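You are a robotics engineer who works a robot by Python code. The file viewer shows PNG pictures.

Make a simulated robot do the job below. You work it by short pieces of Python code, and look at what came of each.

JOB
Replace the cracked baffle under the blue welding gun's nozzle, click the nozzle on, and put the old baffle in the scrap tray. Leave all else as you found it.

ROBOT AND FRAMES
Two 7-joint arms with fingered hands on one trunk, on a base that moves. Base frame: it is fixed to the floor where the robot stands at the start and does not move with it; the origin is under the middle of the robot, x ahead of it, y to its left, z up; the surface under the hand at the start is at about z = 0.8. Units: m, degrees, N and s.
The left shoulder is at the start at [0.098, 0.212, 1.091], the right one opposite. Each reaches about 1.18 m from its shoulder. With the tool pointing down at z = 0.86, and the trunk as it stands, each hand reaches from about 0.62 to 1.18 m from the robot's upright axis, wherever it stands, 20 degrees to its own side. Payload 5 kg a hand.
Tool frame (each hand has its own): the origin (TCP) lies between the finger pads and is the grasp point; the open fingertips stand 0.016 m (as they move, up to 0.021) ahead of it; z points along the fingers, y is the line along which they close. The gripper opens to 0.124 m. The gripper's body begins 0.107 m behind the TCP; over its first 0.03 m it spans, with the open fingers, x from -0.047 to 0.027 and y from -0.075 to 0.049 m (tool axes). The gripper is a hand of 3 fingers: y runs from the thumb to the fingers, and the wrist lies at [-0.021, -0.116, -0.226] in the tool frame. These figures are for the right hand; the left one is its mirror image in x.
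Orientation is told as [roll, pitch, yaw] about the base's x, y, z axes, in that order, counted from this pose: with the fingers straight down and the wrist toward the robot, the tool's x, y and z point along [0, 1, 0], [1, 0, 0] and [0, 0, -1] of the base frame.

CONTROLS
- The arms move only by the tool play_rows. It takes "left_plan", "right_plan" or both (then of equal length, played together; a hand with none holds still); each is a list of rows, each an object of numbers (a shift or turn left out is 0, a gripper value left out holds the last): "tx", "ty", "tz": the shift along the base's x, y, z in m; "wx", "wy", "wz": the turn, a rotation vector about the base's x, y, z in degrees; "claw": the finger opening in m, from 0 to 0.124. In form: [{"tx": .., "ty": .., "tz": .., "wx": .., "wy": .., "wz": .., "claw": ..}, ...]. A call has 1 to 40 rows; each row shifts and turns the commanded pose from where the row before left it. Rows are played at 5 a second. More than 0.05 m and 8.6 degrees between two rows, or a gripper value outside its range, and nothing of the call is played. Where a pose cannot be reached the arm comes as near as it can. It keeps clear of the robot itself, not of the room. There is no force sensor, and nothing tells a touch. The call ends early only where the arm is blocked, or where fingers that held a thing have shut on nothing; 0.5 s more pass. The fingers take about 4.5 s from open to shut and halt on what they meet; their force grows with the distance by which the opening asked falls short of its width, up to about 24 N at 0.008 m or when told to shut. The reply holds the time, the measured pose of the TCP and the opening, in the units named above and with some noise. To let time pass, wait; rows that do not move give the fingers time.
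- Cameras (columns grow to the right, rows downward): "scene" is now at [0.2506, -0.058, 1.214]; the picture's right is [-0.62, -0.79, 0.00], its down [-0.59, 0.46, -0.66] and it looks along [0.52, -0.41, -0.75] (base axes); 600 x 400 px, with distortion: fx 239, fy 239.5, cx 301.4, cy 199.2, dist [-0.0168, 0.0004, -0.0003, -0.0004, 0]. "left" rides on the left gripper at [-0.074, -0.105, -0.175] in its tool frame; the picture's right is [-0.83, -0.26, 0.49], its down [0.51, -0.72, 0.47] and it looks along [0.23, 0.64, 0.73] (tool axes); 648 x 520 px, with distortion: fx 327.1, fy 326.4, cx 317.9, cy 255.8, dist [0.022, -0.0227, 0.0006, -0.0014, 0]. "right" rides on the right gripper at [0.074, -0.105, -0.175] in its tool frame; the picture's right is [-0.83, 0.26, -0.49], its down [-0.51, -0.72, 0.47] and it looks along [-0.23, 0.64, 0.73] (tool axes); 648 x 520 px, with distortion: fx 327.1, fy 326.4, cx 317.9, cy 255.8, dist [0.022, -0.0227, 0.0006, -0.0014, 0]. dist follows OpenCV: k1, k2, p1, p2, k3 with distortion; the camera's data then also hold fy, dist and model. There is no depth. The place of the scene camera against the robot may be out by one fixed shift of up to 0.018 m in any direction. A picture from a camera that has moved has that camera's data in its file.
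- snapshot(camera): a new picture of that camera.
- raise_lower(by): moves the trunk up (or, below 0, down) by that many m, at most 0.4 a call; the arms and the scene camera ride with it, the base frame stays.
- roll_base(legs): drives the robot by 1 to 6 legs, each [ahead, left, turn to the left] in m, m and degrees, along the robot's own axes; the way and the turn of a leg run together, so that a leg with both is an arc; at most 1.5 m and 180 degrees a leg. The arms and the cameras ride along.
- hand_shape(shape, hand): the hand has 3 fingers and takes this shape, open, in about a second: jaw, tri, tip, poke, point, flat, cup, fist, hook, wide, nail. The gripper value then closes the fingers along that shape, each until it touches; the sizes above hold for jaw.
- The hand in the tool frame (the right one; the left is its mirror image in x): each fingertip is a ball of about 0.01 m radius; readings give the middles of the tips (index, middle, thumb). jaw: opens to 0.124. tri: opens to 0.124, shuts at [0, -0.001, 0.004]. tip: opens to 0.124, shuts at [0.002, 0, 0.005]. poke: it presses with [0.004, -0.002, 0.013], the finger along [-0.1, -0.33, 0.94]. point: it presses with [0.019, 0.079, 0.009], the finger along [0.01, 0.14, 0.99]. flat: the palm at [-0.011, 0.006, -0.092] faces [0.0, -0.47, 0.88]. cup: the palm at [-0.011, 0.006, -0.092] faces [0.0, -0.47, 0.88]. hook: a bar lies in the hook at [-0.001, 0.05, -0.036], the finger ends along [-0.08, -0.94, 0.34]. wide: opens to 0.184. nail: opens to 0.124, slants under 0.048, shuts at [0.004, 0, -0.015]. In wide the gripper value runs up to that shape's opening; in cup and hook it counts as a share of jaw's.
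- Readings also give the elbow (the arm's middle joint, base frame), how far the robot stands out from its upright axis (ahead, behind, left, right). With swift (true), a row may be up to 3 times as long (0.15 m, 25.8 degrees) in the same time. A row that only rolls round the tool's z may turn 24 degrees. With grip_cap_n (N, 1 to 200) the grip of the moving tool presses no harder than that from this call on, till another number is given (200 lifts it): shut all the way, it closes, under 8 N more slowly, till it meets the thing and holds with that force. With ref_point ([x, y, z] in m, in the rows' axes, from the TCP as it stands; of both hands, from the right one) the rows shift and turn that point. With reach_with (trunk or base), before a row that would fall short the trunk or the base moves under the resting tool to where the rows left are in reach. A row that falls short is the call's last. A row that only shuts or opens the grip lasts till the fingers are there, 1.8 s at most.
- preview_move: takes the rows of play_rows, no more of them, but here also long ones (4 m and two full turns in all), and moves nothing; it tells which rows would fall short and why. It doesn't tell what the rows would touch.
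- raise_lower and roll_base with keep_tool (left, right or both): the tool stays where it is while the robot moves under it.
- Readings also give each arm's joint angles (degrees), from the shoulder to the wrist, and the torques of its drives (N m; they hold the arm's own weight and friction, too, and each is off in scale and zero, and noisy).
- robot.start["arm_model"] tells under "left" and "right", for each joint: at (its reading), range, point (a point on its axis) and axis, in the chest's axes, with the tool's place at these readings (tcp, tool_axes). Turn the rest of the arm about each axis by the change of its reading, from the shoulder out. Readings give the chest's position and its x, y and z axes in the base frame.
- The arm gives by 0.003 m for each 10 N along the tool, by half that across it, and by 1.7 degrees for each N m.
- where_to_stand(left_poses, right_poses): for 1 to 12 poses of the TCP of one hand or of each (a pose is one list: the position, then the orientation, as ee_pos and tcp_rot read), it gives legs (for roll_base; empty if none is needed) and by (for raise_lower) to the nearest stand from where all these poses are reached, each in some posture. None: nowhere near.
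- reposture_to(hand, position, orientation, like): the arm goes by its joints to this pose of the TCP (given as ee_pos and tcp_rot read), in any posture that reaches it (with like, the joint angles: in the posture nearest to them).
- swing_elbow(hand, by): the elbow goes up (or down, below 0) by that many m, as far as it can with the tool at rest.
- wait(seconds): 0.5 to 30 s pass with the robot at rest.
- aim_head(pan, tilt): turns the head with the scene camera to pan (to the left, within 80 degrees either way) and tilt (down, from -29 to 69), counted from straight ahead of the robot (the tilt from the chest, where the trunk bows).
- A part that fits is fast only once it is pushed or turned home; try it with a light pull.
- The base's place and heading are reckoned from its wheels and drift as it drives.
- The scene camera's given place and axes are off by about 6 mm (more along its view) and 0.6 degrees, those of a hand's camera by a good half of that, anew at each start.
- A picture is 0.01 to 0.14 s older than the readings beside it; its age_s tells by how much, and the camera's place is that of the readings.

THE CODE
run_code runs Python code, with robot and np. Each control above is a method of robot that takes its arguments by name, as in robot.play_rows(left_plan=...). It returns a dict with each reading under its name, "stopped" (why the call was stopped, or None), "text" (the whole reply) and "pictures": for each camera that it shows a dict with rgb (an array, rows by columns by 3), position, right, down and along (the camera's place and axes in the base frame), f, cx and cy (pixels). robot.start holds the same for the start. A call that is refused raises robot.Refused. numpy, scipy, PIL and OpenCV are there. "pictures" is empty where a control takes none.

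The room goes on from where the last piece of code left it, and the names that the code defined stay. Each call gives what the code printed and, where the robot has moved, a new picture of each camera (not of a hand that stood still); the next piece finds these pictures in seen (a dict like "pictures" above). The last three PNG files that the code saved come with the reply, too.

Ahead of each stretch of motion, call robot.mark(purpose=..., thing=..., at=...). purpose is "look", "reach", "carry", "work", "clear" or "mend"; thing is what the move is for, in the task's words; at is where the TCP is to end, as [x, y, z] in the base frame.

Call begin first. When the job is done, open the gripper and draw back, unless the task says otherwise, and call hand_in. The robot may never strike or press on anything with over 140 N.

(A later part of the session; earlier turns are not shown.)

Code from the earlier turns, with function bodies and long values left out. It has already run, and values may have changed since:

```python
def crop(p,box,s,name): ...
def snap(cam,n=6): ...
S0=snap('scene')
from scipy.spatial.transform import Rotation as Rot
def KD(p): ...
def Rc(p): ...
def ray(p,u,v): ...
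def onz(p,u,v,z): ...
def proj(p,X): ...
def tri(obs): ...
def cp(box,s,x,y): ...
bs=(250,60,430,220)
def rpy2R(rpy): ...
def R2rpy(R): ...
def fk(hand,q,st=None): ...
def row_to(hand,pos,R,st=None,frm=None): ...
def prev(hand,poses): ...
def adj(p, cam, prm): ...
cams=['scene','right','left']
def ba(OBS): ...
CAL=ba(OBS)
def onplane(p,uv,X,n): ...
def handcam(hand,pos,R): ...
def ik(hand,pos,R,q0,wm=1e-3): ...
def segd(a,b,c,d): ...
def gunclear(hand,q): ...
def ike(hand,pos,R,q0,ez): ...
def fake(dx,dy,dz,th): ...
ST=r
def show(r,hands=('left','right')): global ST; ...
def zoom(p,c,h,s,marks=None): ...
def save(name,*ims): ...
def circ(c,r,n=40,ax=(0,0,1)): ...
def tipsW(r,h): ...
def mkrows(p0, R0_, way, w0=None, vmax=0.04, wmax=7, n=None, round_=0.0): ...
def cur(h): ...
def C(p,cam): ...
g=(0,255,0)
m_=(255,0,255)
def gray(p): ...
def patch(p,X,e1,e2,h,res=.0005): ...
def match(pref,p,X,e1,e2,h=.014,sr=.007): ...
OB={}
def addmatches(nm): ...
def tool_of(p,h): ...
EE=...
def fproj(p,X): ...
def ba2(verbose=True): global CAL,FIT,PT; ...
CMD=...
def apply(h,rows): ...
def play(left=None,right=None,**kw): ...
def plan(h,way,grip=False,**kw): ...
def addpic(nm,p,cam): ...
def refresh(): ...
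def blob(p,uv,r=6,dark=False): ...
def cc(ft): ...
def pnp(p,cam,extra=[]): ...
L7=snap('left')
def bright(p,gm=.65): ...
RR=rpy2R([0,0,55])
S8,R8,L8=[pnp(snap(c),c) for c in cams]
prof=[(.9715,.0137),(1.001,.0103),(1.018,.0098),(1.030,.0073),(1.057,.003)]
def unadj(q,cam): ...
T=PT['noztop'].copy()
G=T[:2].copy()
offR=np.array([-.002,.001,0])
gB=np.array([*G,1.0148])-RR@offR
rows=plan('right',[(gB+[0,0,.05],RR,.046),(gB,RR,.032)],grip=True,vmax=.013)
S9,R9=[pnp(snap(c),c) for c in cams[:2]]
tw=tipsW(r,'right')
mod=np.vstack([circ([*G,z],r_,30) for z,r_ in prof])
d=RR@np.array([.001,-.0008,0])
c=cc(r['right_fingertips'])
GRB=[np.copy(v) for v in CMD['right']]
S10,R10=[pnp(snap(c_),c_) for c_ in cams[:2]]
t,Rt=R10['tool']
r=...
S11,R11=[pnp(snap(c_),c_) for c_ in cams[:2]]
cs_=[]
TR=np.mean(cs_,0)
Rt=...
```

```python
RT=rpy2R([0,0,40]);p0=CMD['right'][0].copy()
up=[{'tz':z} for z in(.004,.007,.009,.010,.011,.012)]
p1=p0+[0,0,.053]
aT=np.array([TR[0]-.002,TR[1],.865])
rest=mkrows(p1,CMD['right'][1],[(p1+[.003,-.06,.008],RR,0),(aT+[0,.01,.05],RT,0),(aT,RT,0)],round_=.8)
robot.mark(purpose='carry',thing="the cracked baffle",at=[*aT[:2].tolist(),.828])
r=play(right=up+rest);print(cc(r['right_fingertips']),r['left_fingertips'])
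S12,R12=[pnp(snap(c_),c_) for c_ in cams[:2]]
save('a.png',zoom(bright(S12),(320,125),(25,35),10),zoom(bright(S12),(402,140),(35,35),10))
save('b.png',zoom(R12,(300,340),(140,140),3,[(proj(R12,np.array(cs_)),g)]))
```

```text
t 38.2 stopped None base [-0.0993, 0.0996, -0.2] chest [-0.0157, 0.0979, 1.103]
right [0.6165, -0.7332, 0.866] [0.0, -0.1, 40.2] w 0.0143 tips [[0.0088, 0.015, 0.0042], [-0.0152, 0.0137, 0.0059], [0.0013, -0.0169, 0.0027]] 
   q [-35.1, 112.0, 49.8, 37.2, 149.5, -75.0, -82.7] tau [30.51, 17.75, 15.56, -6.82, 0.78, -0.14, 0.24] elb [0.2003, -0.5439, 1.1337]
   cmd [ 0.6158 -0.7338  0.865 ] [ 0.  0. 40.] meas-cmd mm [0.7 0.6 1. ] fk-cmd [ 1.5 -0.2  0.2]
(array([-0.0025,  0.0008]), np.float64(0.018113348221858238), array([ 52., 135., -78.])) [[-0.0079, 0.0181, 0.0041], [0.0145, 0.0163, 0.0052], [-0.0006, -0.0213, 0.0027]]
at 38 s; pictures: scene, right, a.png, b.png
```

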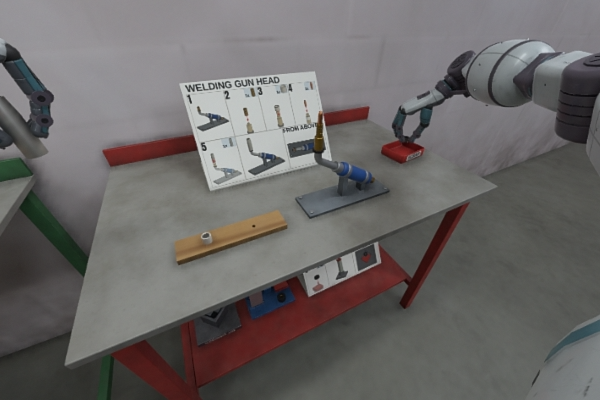

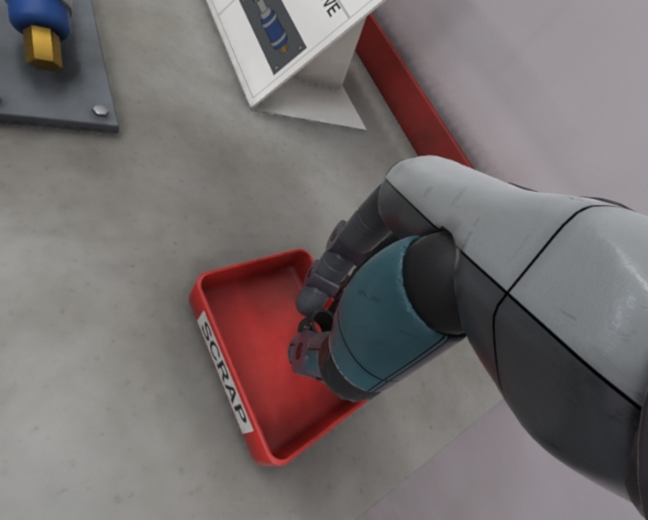

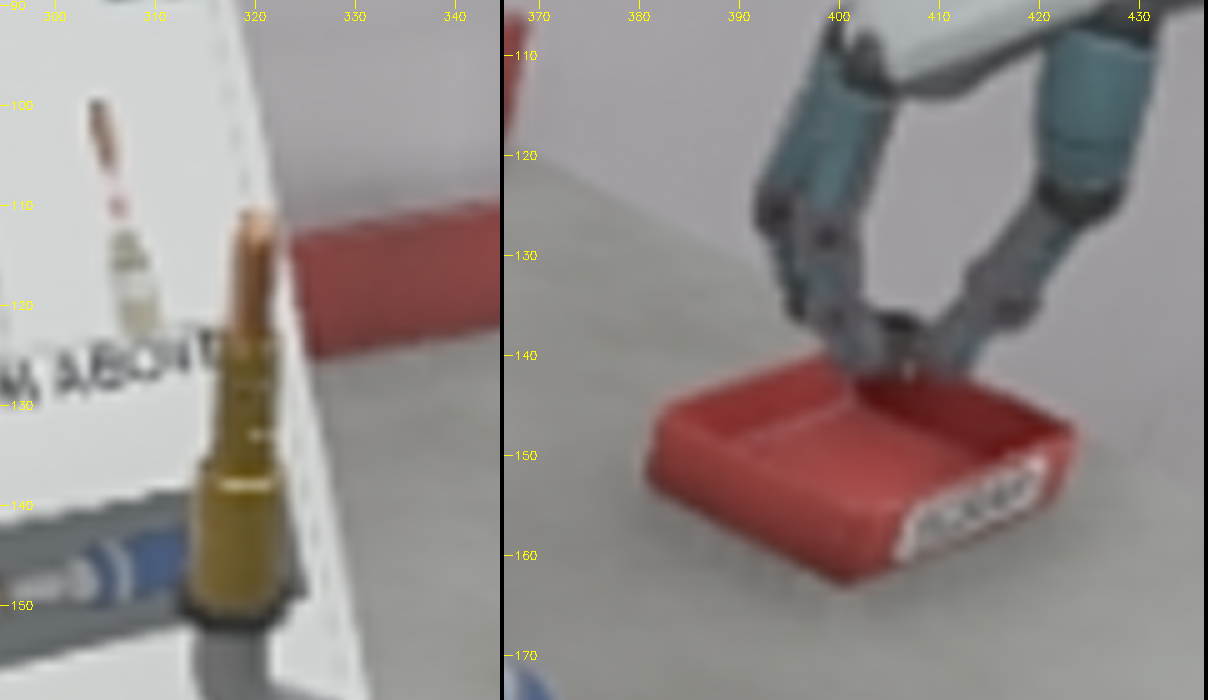

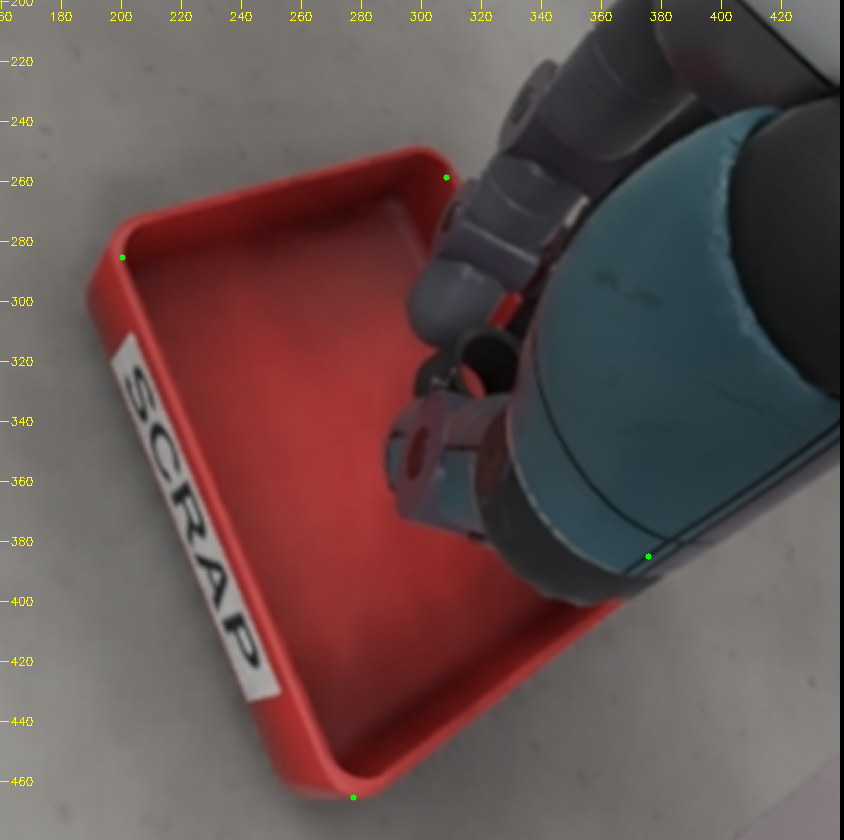

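```python
NB=PT['newtop'].copy()
r=play(right=plan('right',[(CMD['right'][0]+[0,0,-.038],RT,0)],vmax=.013))
robot.mark(purpose='clear',thing="the cracked baffle",at=(CMD['right'][0]+[0,0,.06]).tolist())
r=play(right=[{'claw':.023},{'tz':.008},{'tz':.02},{'tz':.03,'ty':.005}])
R13=snap('right',2)
save('a.png',zoom(R13,(300,340),(140,140),3))
RB=rpy2R([0,0,30]);offR=np.array([-.002,.0008,0])
aB=np.array([*NB[:2],.93])-RB@offR
rows=plan('right',[([.555,-.40,1.115],RT,.03),([.55,-.18,1.115],RB,.04),(aB+[0,-.01,.04],RB,.042),(aB,RB,.042)],grip=True,round_=1.2,vmax=.045)
print(len(rows),robot.preview_move(right_plan=rows)['text'])
```

```text
t 39.6 stopped None base [-0.0992, 0.0996, -0.2] chest [-0.0169, 0.0997, 1.1033]
right [0.617, -0.7341, 0.8264] [0.0, -0.1, 40.2] w 0.0128 tips [[0.0088, 0.015, 0.0042], [-0.0152, 0.0137, 0.0059], [0.0013, -0.0169, 0.0027]] 
   q [-42.1, 111.6, 56.0, 36.6, 148.7, -73.3, -84.1] tau [30.09, 11.95, 16.0, -6.39, 0.89, -0.16, 0.16] elb [0.2023, -0.5429, 1.1145]
   cmd [ 0.6158 -0.7338  0.827 ] [ 0.  0. 40.] meas-cmd mm [ 1.2 -0.3 -0.6] fk-cmd [ 0.6  0.8 -0.2]
t 41.7 stopped None base [-0.0993, 0.0997, -0.1] chest [-0.0172, 0.0999, 1.1033]
right [0.6164, -0.7283, 0.8844] [-0.1, -0.1, 40.2] w 0.0234 tips [[0.0083, 0.021, 0.0049], [-0.0157, 0.0223, 0.0051], [-0.0003, -0.0217, 0.0035]] 
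   q [-34.8, 110.8, 55.2, 38.9, 143.8, -76.1, -79.8] tau [29.61, 18.24, 16.92, -5.97, 0.94, -0.14, 0.14] elb [0.1935, -0.5518, 1.1341]
   cmd [ 0.6158 -0.7288  0.885 ] [ 0.  0. 40.] meas-cmd mm [ 0.6  0.5 -0.6] fk-cmd [ 0.5  1.6 -1.1]
22 every row is in reach
right fingertips at the last pose, as now bent (base frame): [[0.581, 0.027, 0.925], [0.594, 0.007, 0.925], [0.548, -0.001, 0.926]]
at 42 s; pictures: scene, right, a.png
```

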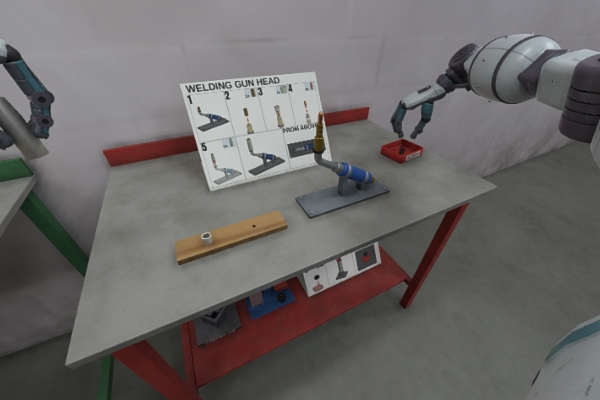

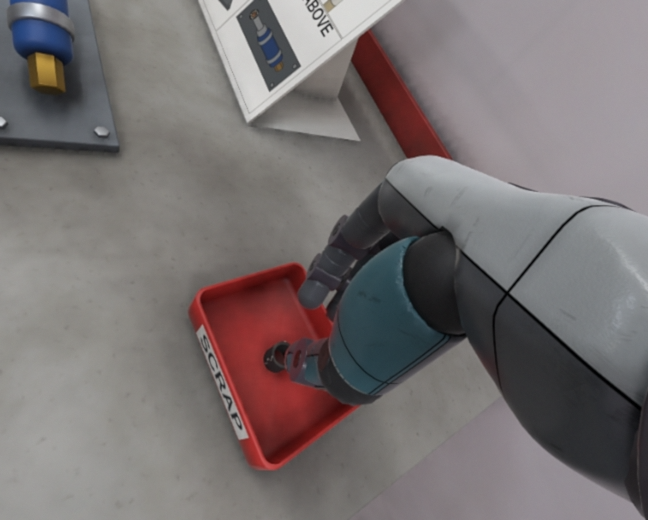

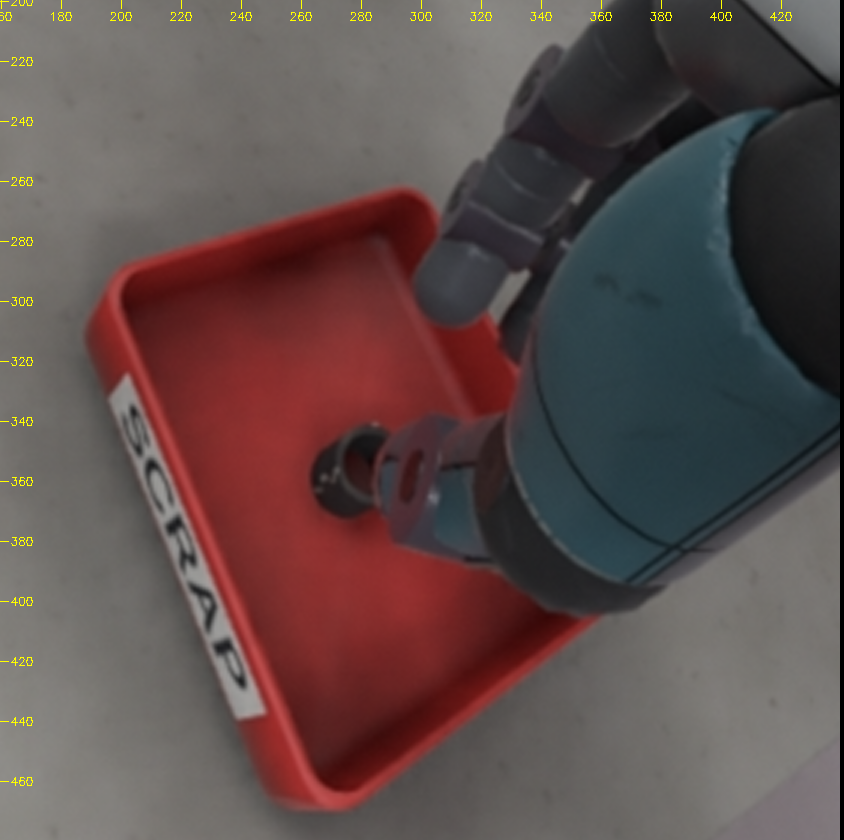

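```python
robot.mark(purpose='reach',thing="the new baffle",at=[*aB[:2].tolist(),.8325])
r=play(right=rows)
S14,R14,L14=[pnp(snap(c_),c_) for c_ in cams]
q=np.array(r['right_joint angles']);print('clear now',gunclear('right',q),fk('right',q)[2][3:6])
for ez in(1.1,1.2): 
    q2,e=ike('right',np.array([*aB[:2],.832]),RB,q,ez);print(gunclear('right',q2),q2.round())
t,Rt=R14['tool'];print(R14['n'],t,R2rpy(Rt),Rt.T@(NB-t))
mb=np.vstack([circ(NB,.0098,30),circ([*NB[:2],.8154],.0098,30)]);tw=tipsW(r,'right')
save('a.png',zoom(R14,(285,340),(70,70),6,[(proj(R14,mb),g),(proj(R14,tw),m_)]),zoom(L14,(470,200),(70,90),4,[(proj(L14,mb),g),(proj(L14,tw),m_)]))
```

```text
t 46.6 stopped None base [-0.0993, 0.0996, -0.2] chest [-0.0172, 0.0999, 1.1032]
right [0.565, 0.0109, 0.9301] [0.0, 0.1, 30.2] w 0.0411 tips [[0.0095, 0.03, 0.0044], [-0.0162, 0.0303, 0.0048], [-0.0002, -0.0322, 0.0037]] 
   q [-16.0, 133.1, 54.0, 125.9, 75.9, -44.6, 55.2] tau [32.64, 10.3, 21.85, -6.28, -0.85, 0.37, 0.21] elb [0.2868, -0.4426, 1.2872]
   cmd [0.5662 0.0108 0.93  ] [ 0.  0. 30.] meas-cmd mm [-1.2  0.1  0.1] fk-cmd [-1.1  1.5  0. ]
clear now 0.212 [[ 0.2855 -0.4415  1.2897]
 [ 0.3688 -0.3275  1.2536]
 [ 0.4757 -0.0645  1.1554]]
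0.137 [-52. 127.  83. 126.  59. -59.  52.]
0.149 [-32. 131.  60. 126.  60. -47.  61.]
3 [0.5656 0.0102 0.9302] [-0.0949 -0.0095 30.2926] [-0.0016  0.0016  0.0973]
at 47 s; pictures: scene, right, a.png
```

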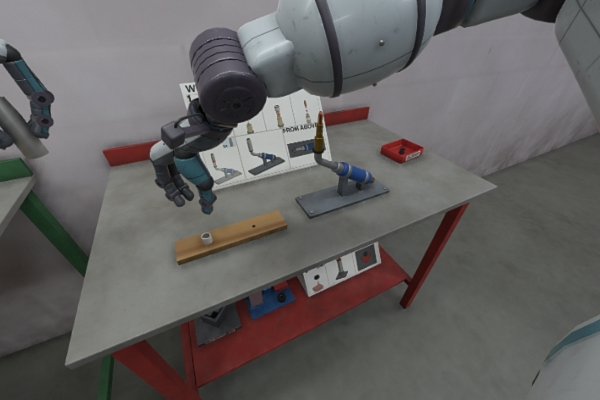

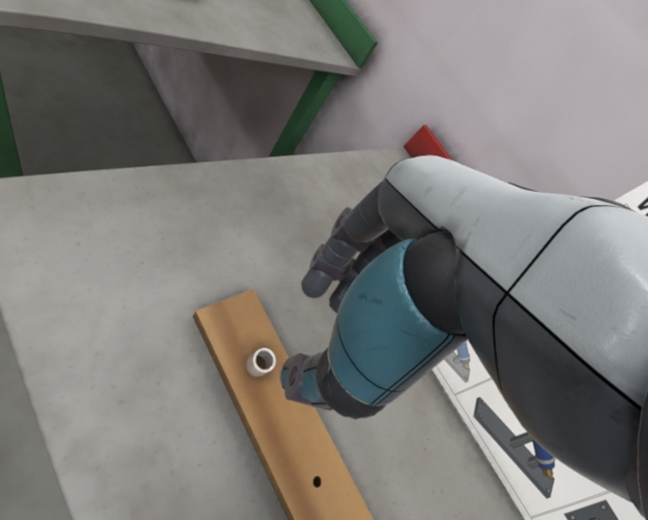

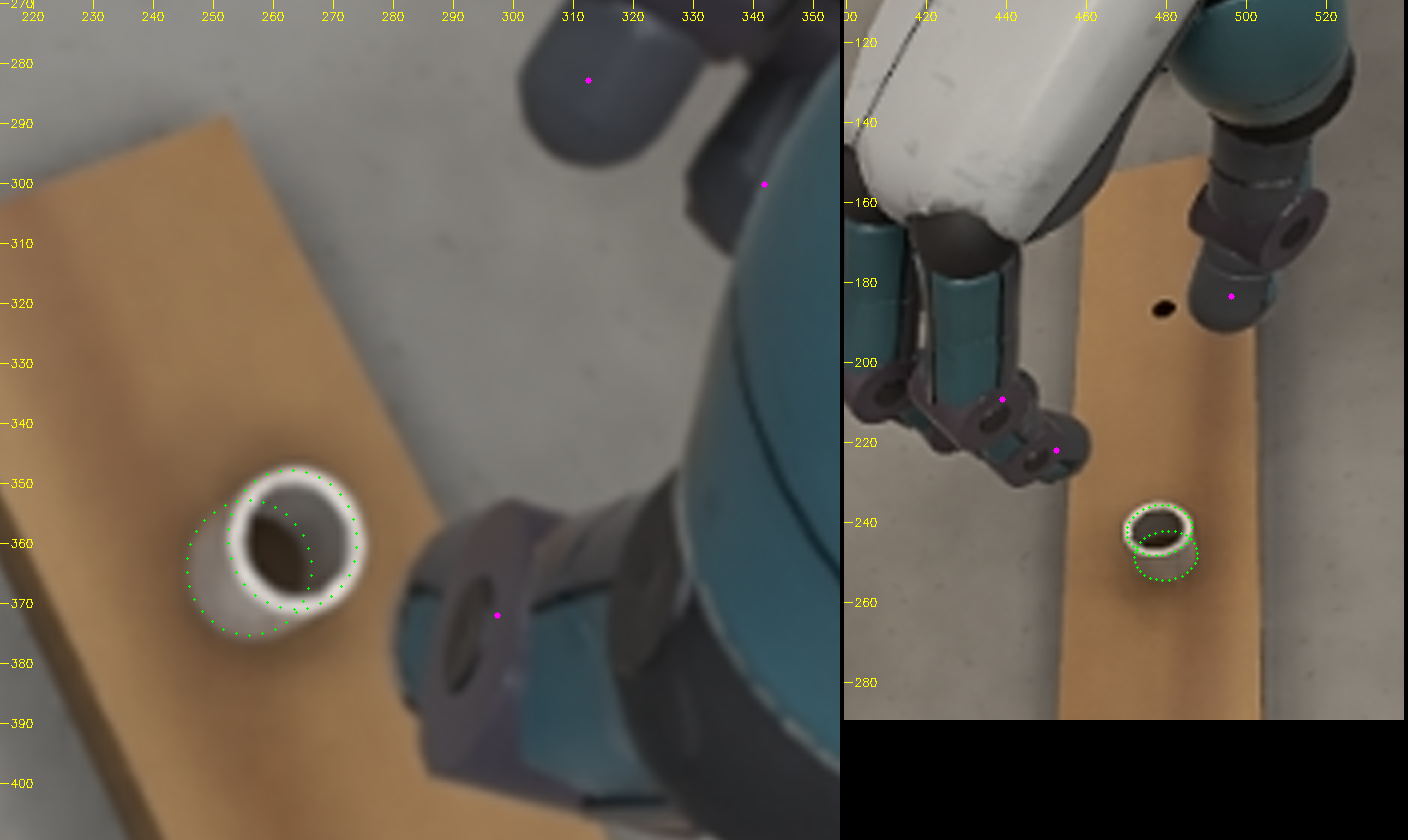

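```python
d=RB@np.array([0,.0008,0]);p0=CMD['right'][0].copy()
rows=plan('right',[(p0+d+[0,0,-.05],RB,.038),(p0+d+[0,0,-.0978],RB,.030)],grip=True,vmax=.016)
r=play(right=rows)
S15,L15=[pnp(snap(c_),c_) for c_ in('scene','left')]
p=snap('right');uvh=blob(p,proj(C(p,'right'),PT['hole'])[0],9,True) if proj(C(p,'right'),PT['hole'])[0][1]<505 else None
R15=pnp(p,'right',[(PT['hole'],uvh)] if uvh else [])
t,Rt=R15['tool'];print(R15['n'],t,R2rpy(Rt),Rt.T@(NB-t))
mb=np.vstack([circ(NB,.0101,30),circ([*NB[:2],.8154],.0101,30)]);tw=tipsW(r,'right')
save('a.png',zoom(R15,(310,330),(55,55),7,[(proj(R15,mb),g),(proj(R15,tw),m_)]),zoom(L15,(475,235),(45,45),8,[(proj(L15,mb),g),(proj(L15,tw),m_)]))
save('b.png',zoom(bright(S15),(205,230),(35,30),12))
```

```text
t 48.9 stopped None base [-0.0992, 0.0996, -0.2] chest [-0.0171, 0.0998, 1.1037]
right [0.5681, 0.0114, 0.8329] [-0.1, 0.1, 30.1] w 0.0311 tips [[0.0082, 0.025, 0.0053], [-0.0151, 0.0241, 0.0046], [0.0002, -0.0259, 0.0026]] 
   q [-25.9, 134.0, 51.7, 126.0, 59.6, -42.1, 64.6] tau [34.13, 8.16, 22.31, -3.79, -0.88, 0.24, 0.19] elb [0.32, -0.4371, 1.2402]
   cmd [0.5669 0.0112 0.8322] [ 0.  0. 30.] meas-cmd mm [1.2 0.2 0.7] fk-cmd [ 0.8  0.6 -0.1]
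1 [0.5679 0.0108 0.8326] [-0.057  -0.0475 30.2578] [-0.0012 -0.0007 -0.0002]
at 49 s; pictures: scene, right, a.png, b.png
```

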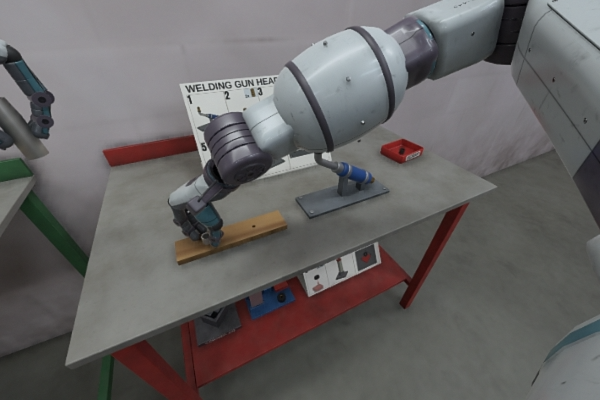

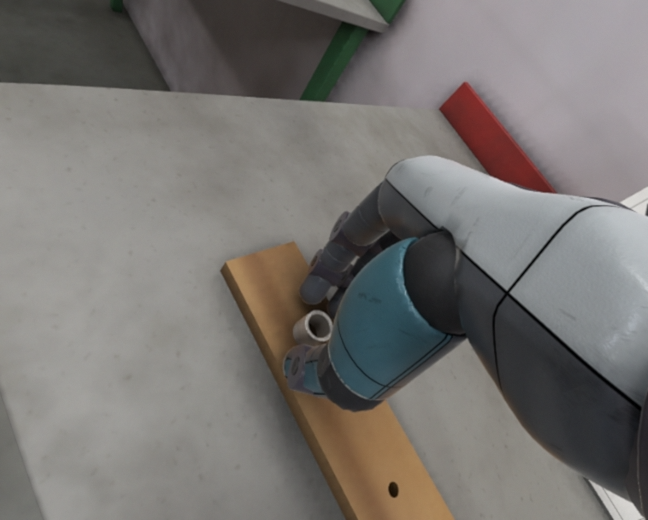

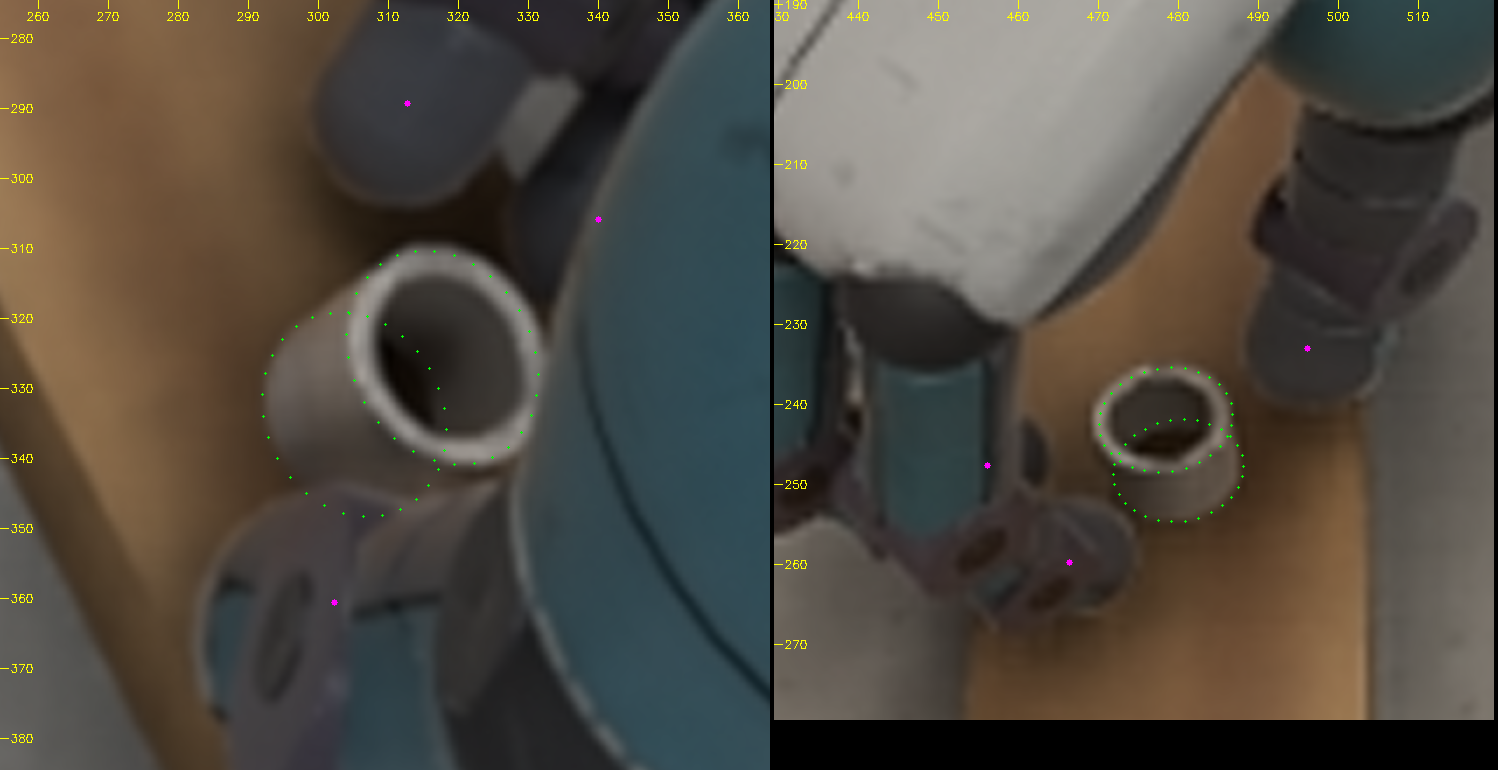

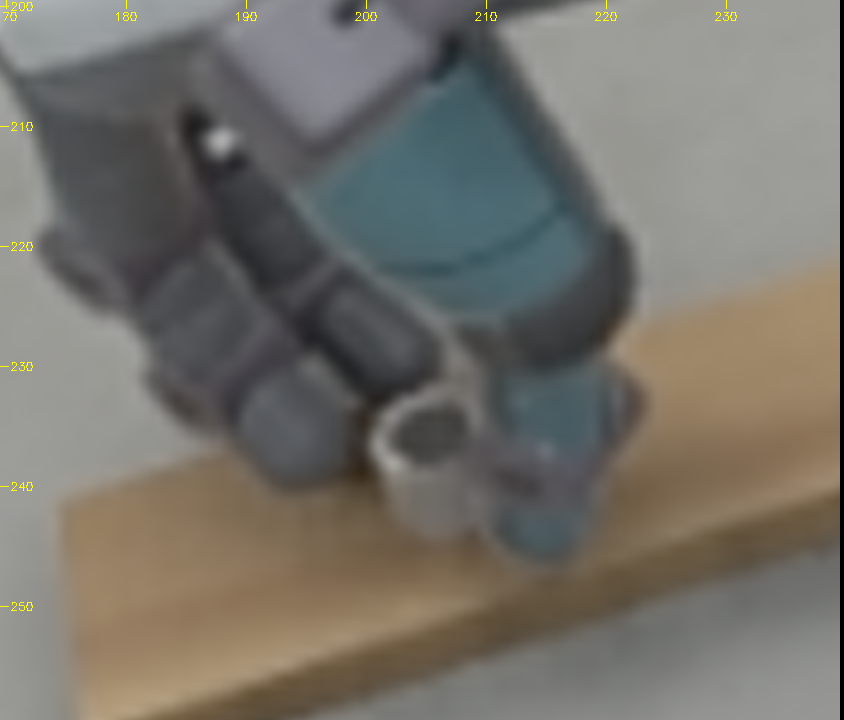

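```python
d=RB@np.array([.0004,-.001,0])
r=play(right=[{'tx':d[0],'ty':d[1],'tz':-.0007,'claw':.025},{'claw':0.0},{}],grip_cap_n=8)
print(cc(r['right_fingertips']))
R16,L16=snap('right'),snap('left')
robot.mark(purpose='carry',thing="the new baffle",at=[*GRB[0][:2].tolist(),1.018])
r=play(right=[{'tz':z} for z in(.004,.008,.012,.012)]);print(cc(r['right_fingertips']))
R17,L17=snap('right'),pnp(snap('left'),'left')
save('a.png',zoom(R16,(310,330),(55,55),7),zoom(L16,(475,235),(45,45),8))
save('b.png',zoom(R17,(310,330),(55,55),7),zoom(L17,(475,225),(45,45),8))
```

```text
t 51.0 stopped None base [-0.0992, 0.0996, -0.2] chest [-0.0171, 0.0998, 1.1037]
right [0.568, 0.0103, 0.8318] [-0.1, 0.1, 30.1] w 0.0119 tips [[0.0093, 0.0163, 0.0044], [-0.0156, 0.0122, 0.0049], [0.0009, -0.017, 0.0039]] 
   q [-26.0, 133.9, 51.7, 126.1, 59.4, -42.1, 64.6] tau [33.97, 8.74, 22.36, -3.92, -0.8, 0.32, 0.18] elb [0.3207, -0.4378, 1.24]
   cmd [0.5659 0.011  0.8315] [ 0.  0. 30.] meas-cmd mm [ 2.1 -0.7  0.3] fk-cmd [ 1.1  0.4 -0.3]
(array([-0.001 ,  0.0012]), np.float64(0.018287466330819808), array([ 56., 143., -84.]))
t 52.2 stopped None base [-0.0993, 0.0996, -0.2] chest [-0.0173, 0.0999, 1.1037]
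right [0.5664, 0.0095, 0.8675] [-0.1, 0.0, 30.1] w 0.0117 tips [[0.0093, 0.0163, 0.0044], [-0.0167, 0.0137, 0.0054], [0.0009, -0.017, 0.0039]] 
   q [-21.7, 133.6, 51.8, 126.4, 65.4, -42.5, 61.5] tau [33.06, 9.33, 21.65, -4.93, -0.75, 0.32, 0.17] elb [0.3074, -0.4404, 1.2607]
   cmd [0.5659 0.011  0.8675] [ 0.  0. 30.] meas-cmd mm [ 0.5 -1.5  0. ] fk-cmd [ 0.4 -0.7  0.2]
(array([-0.0024,  0.0015]), np.float64(0.018813407535813103), array([ 52., 140., -80.]))
at 52 s; pictures: scene, right, a.png, b.png
```

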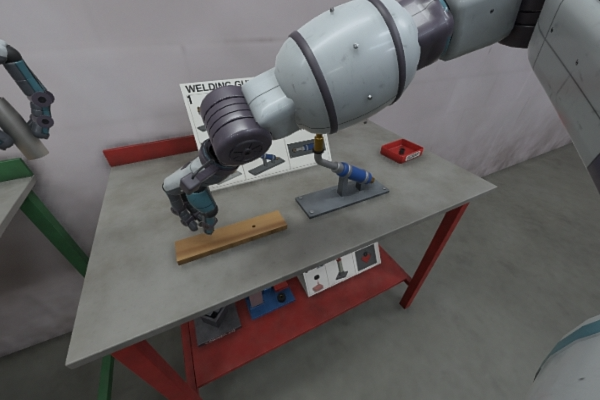

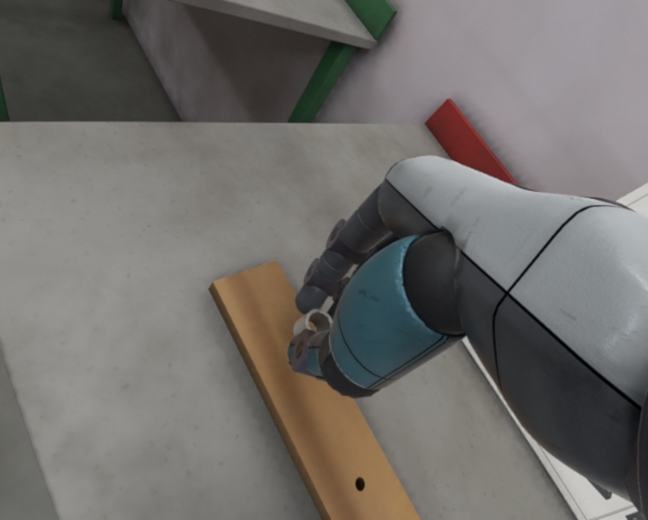

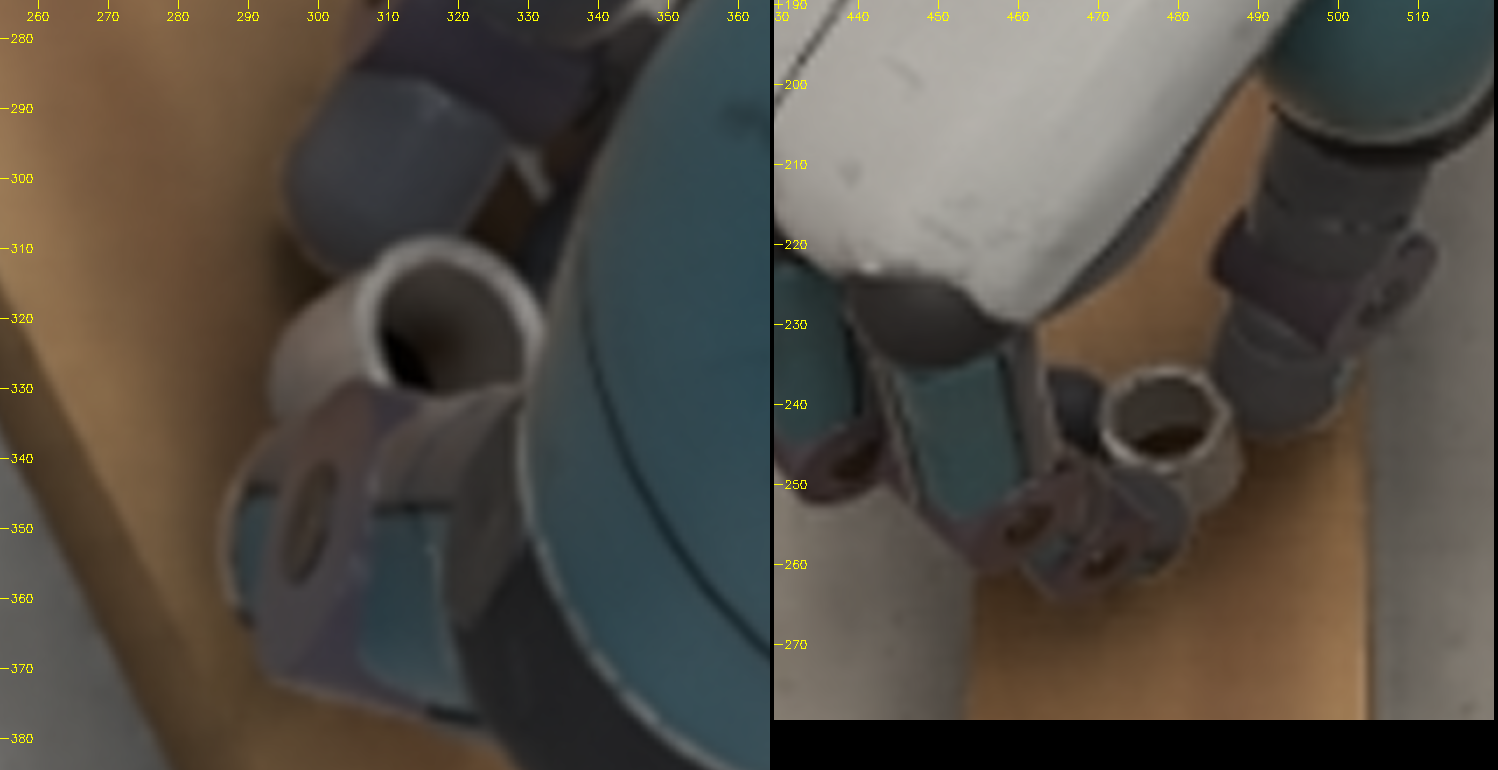

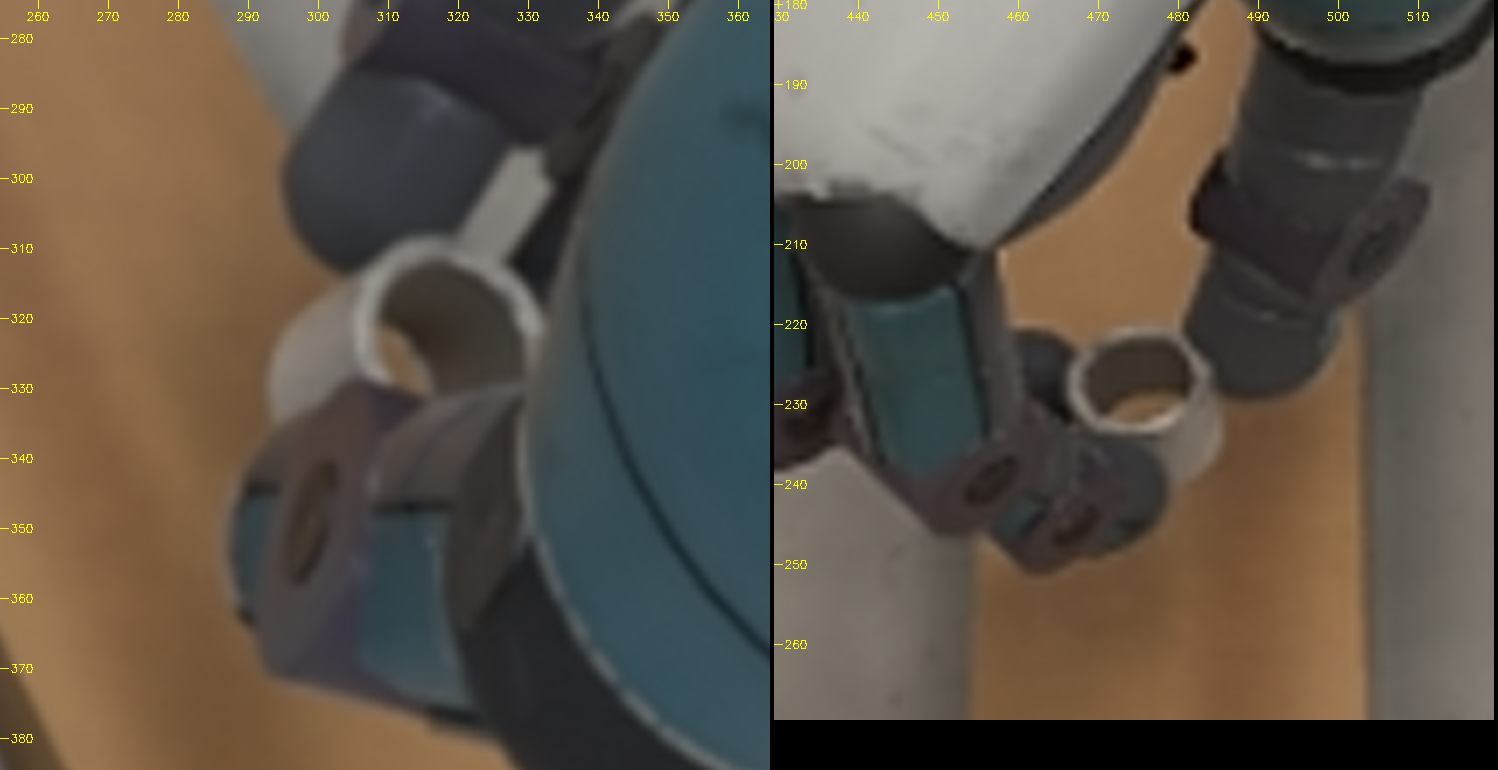

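```python
p0=CMD['right'][0].copy()
aG=np.array([*GRB[0][:2],1.083])
rows=plan('right',[(p0+[0,-.01,.09],RB,0),([.553,-.15,1.105],rpy2R([0,0,47]),0),(aG+[0,.012,.022],RR,0),(aG,RR,0)],round_=.7,vmax=.036)
print(len(rows),robot.preview_move(right_plan=rows)['text'][:40])
r=play(right=rows);print(cc(r['right_fingertips']))
def pnpR(p):
    pc=C(p,'right');return pnp(p,'right',[(PT['hole'],blob(p,proj(pc,PT['hole'])[0],6,True))])
S18=pnp(snap('scene'),'scene');R18=pnpR(snap('right'))
t,Rt=R18['tool'];print(R18['n'],t,R2rpy(Rt),Rt.T@(T-t))
bt=np.array([-.0015,.0008,-.001])
def bmodel(t,Rt,bt): return np.vstack([circ(t+Rt@bt,.0101,30),circ(t+Rt@bt,.0078,30),circ(t+Rt@(bt+[0,0,.0175]),.0101,30)])
prof=[(.9715,.0137),(1.001,.0103),(1.030,.0073),(1.057,.003)];mod=np.vstack([circ([*G,z],r_,30) for z,r_ in prof])
mb=bmodel(t,Rt,bt)
save('a.png',zoom(bright(S18),(320,115),(22,32),13,[(proj(S18,mod),g),(proj(S18,mb),m_)]),zoom(bright(R18),(300,335),(45,42),10,[(proj(R18,mod),g),(proj(R18,mb),m_)]))
```

```text
15 every row is in reach
right fingertips a
t 55.7 stopped None base [-0.0993, 0.0996, -0.2] chest [-0.017, 0.0998, 1.1029]
right [0.5494, -0.2788, 1.0822] [0.0, 0.2, 55.0] w 0.0122 tips [[0.0081, 0.0165, 0.0047], [-0.0167, 0.0137, 0.0054], [-0.0002, -0.017, 0.0036]] 
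   q [-5.9, 104.9, 60.8, 106.1, 121.7, -70.3, -26.0] tau [25.07, 27.36, 24.21, -4.97, 0.29, 0.49, 0.22] elb [0.1143, -0.5669, 1.1932]
   cmd [ 0.5496 -0.2786  1.083 ] [ 0.  0. 55.] meas-cmd mm [-0.2 -0.2 -0.8] fk-cmd [ 0.3  0.8 -0.4]
(array([-0.0028,  0.0014]), np.float64(0.0185874780622746), array([ 54., 139., -82.]))
8 [ 0.55   -0.2794  1.0825] [-0.0097  0.0776 55.0272] [-0.0022  0.0023  0.0256]
at 56 s; pictures: scene, right, a.png
```

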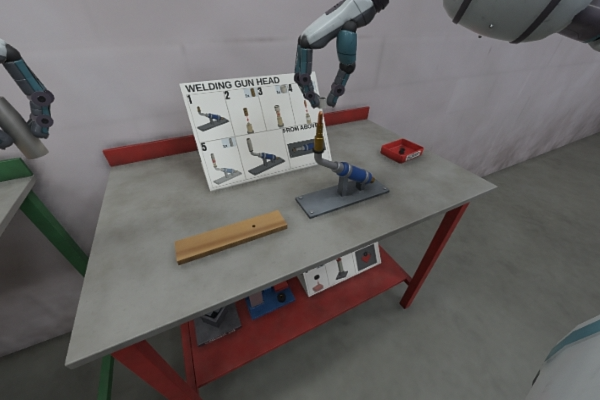

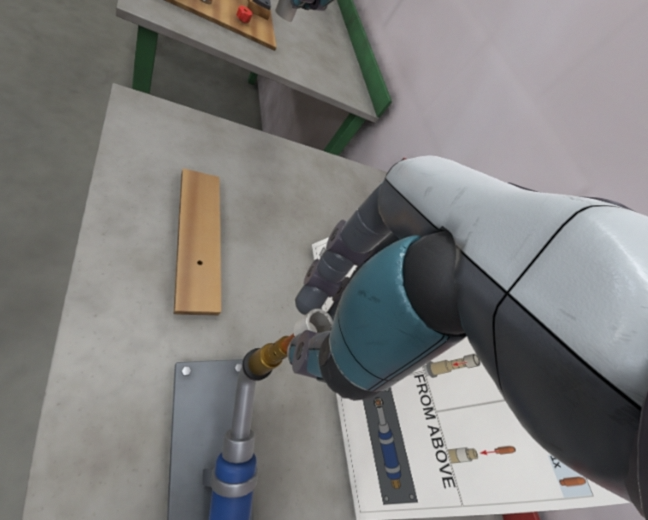

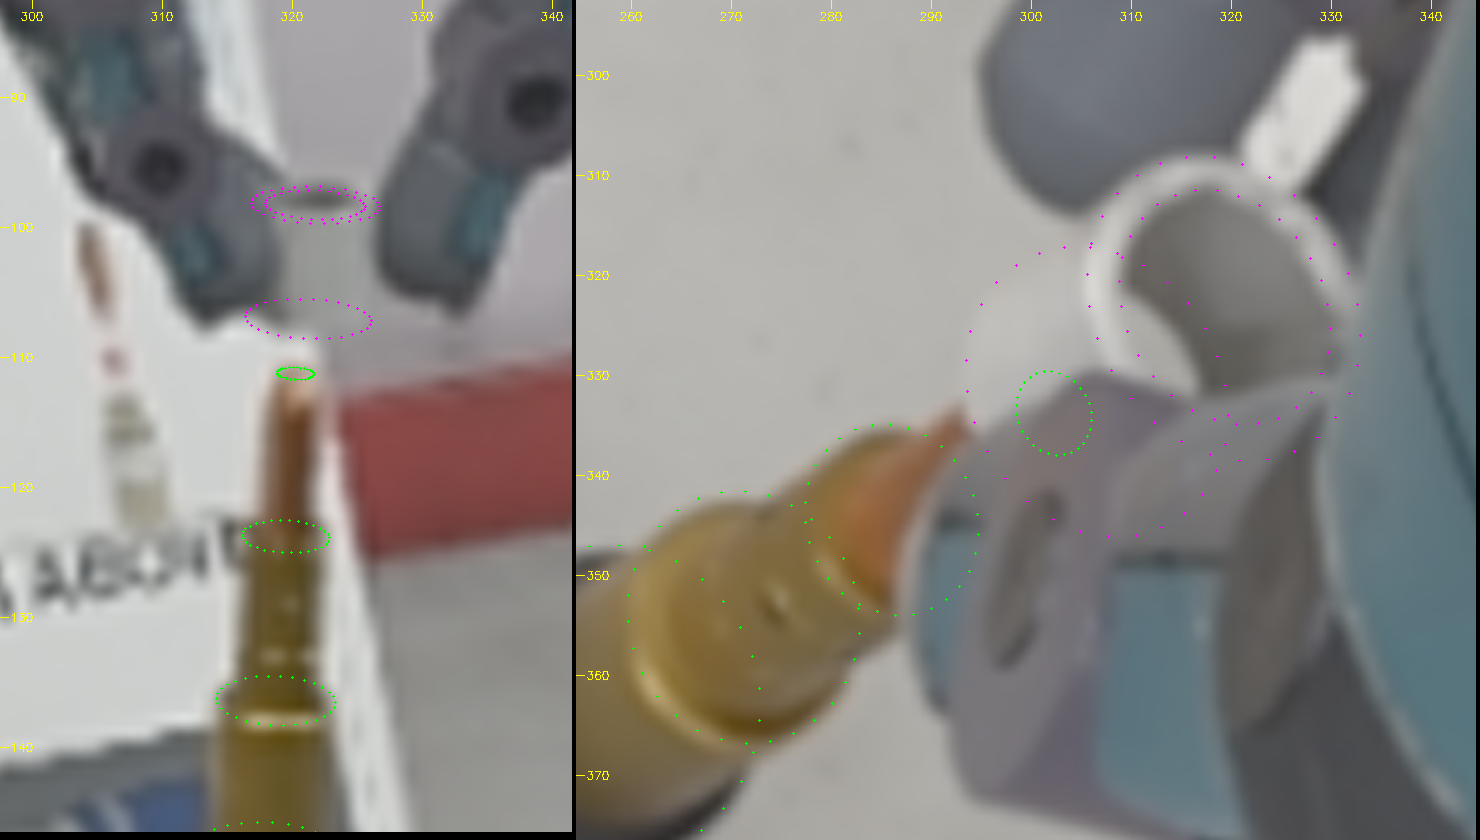

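```python
bt=np.array([-.0011,.0006,-.001])
d=RR@np.array([-.0011,.0013,0]);p0=CMD['right'][0].copy()
r=play(right=plan('right',[(p0+d+[0,0,-.006],RR,0),(p0+d+[0,0,-.0325],RR,0)],vmax=.008))
def lookB():
    global S19,R19
    S19=pnp(snap('scene'),'scene');R19=pnpR(snap('right'))
    t,Rt=R19['tool'];print(R19['n'],t,R2rpy(Rt),'axis in tool',Rt.T@(np.array([*G,t[2]-.0165])-t),cc(ST['right_fingertips']))
    mb=bmodel(t,Rt,bt)
    save('a.png',zoom(bright(S19),(320,125),(22,32),13,[(proj(S19,mod),g),(proj(S19,mb),m_)]),zoom(bright(R19),(300,335),(45,42),10,[(proj(R19,mod),g),(proj(R19,mb),m_)]))
    save('b.png',zoom(S19,(320,125),(22,32),13),zoom(R19,(300,335),(45,42),10))
lookB()
```

```text
t 57.5 stopped None base [-0.0992, 0.0996, -0.2] chest [-0.0169, 0.0998, 1.1029]
right [0.5526, -0.2786, 1.0487] [0.0, 0.2, 55.0] w 0.0121 tips [[0.0081, 0.0165, 0.0047], [-0.0167, 0.0137, 0.0054], [-0.0002, -0.017, 0.0036]] 
   q [-7.4, 103.9, 59.1, 107.6, 120.3, -67.6, -26.7] tau [24.97, 26.11, 24.96, -4.98, 0.32, 0.56, 0.19] elb [0.1116, -0.5675, 1.1836]
   cmd [ 0.5512 -0.2781  1.0505] [ 0.  0. 55.] meas-cmd mm [ 1.4 -0.5 -1.8] fk-cmd [ 0.5  0.5 -0.6]
8 [ 0.5525 -0.2788  1.0505] [-0.0533  0.2001 54.9682] axis in tool [-0.0005  0.0004  0.0165] (array([-0.0028,  0.0014]), np.float64(0.0185874780622746), array([ 54., 139., -82.]))
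at 57 s; pictures: scene, right, a.png, b.png
```

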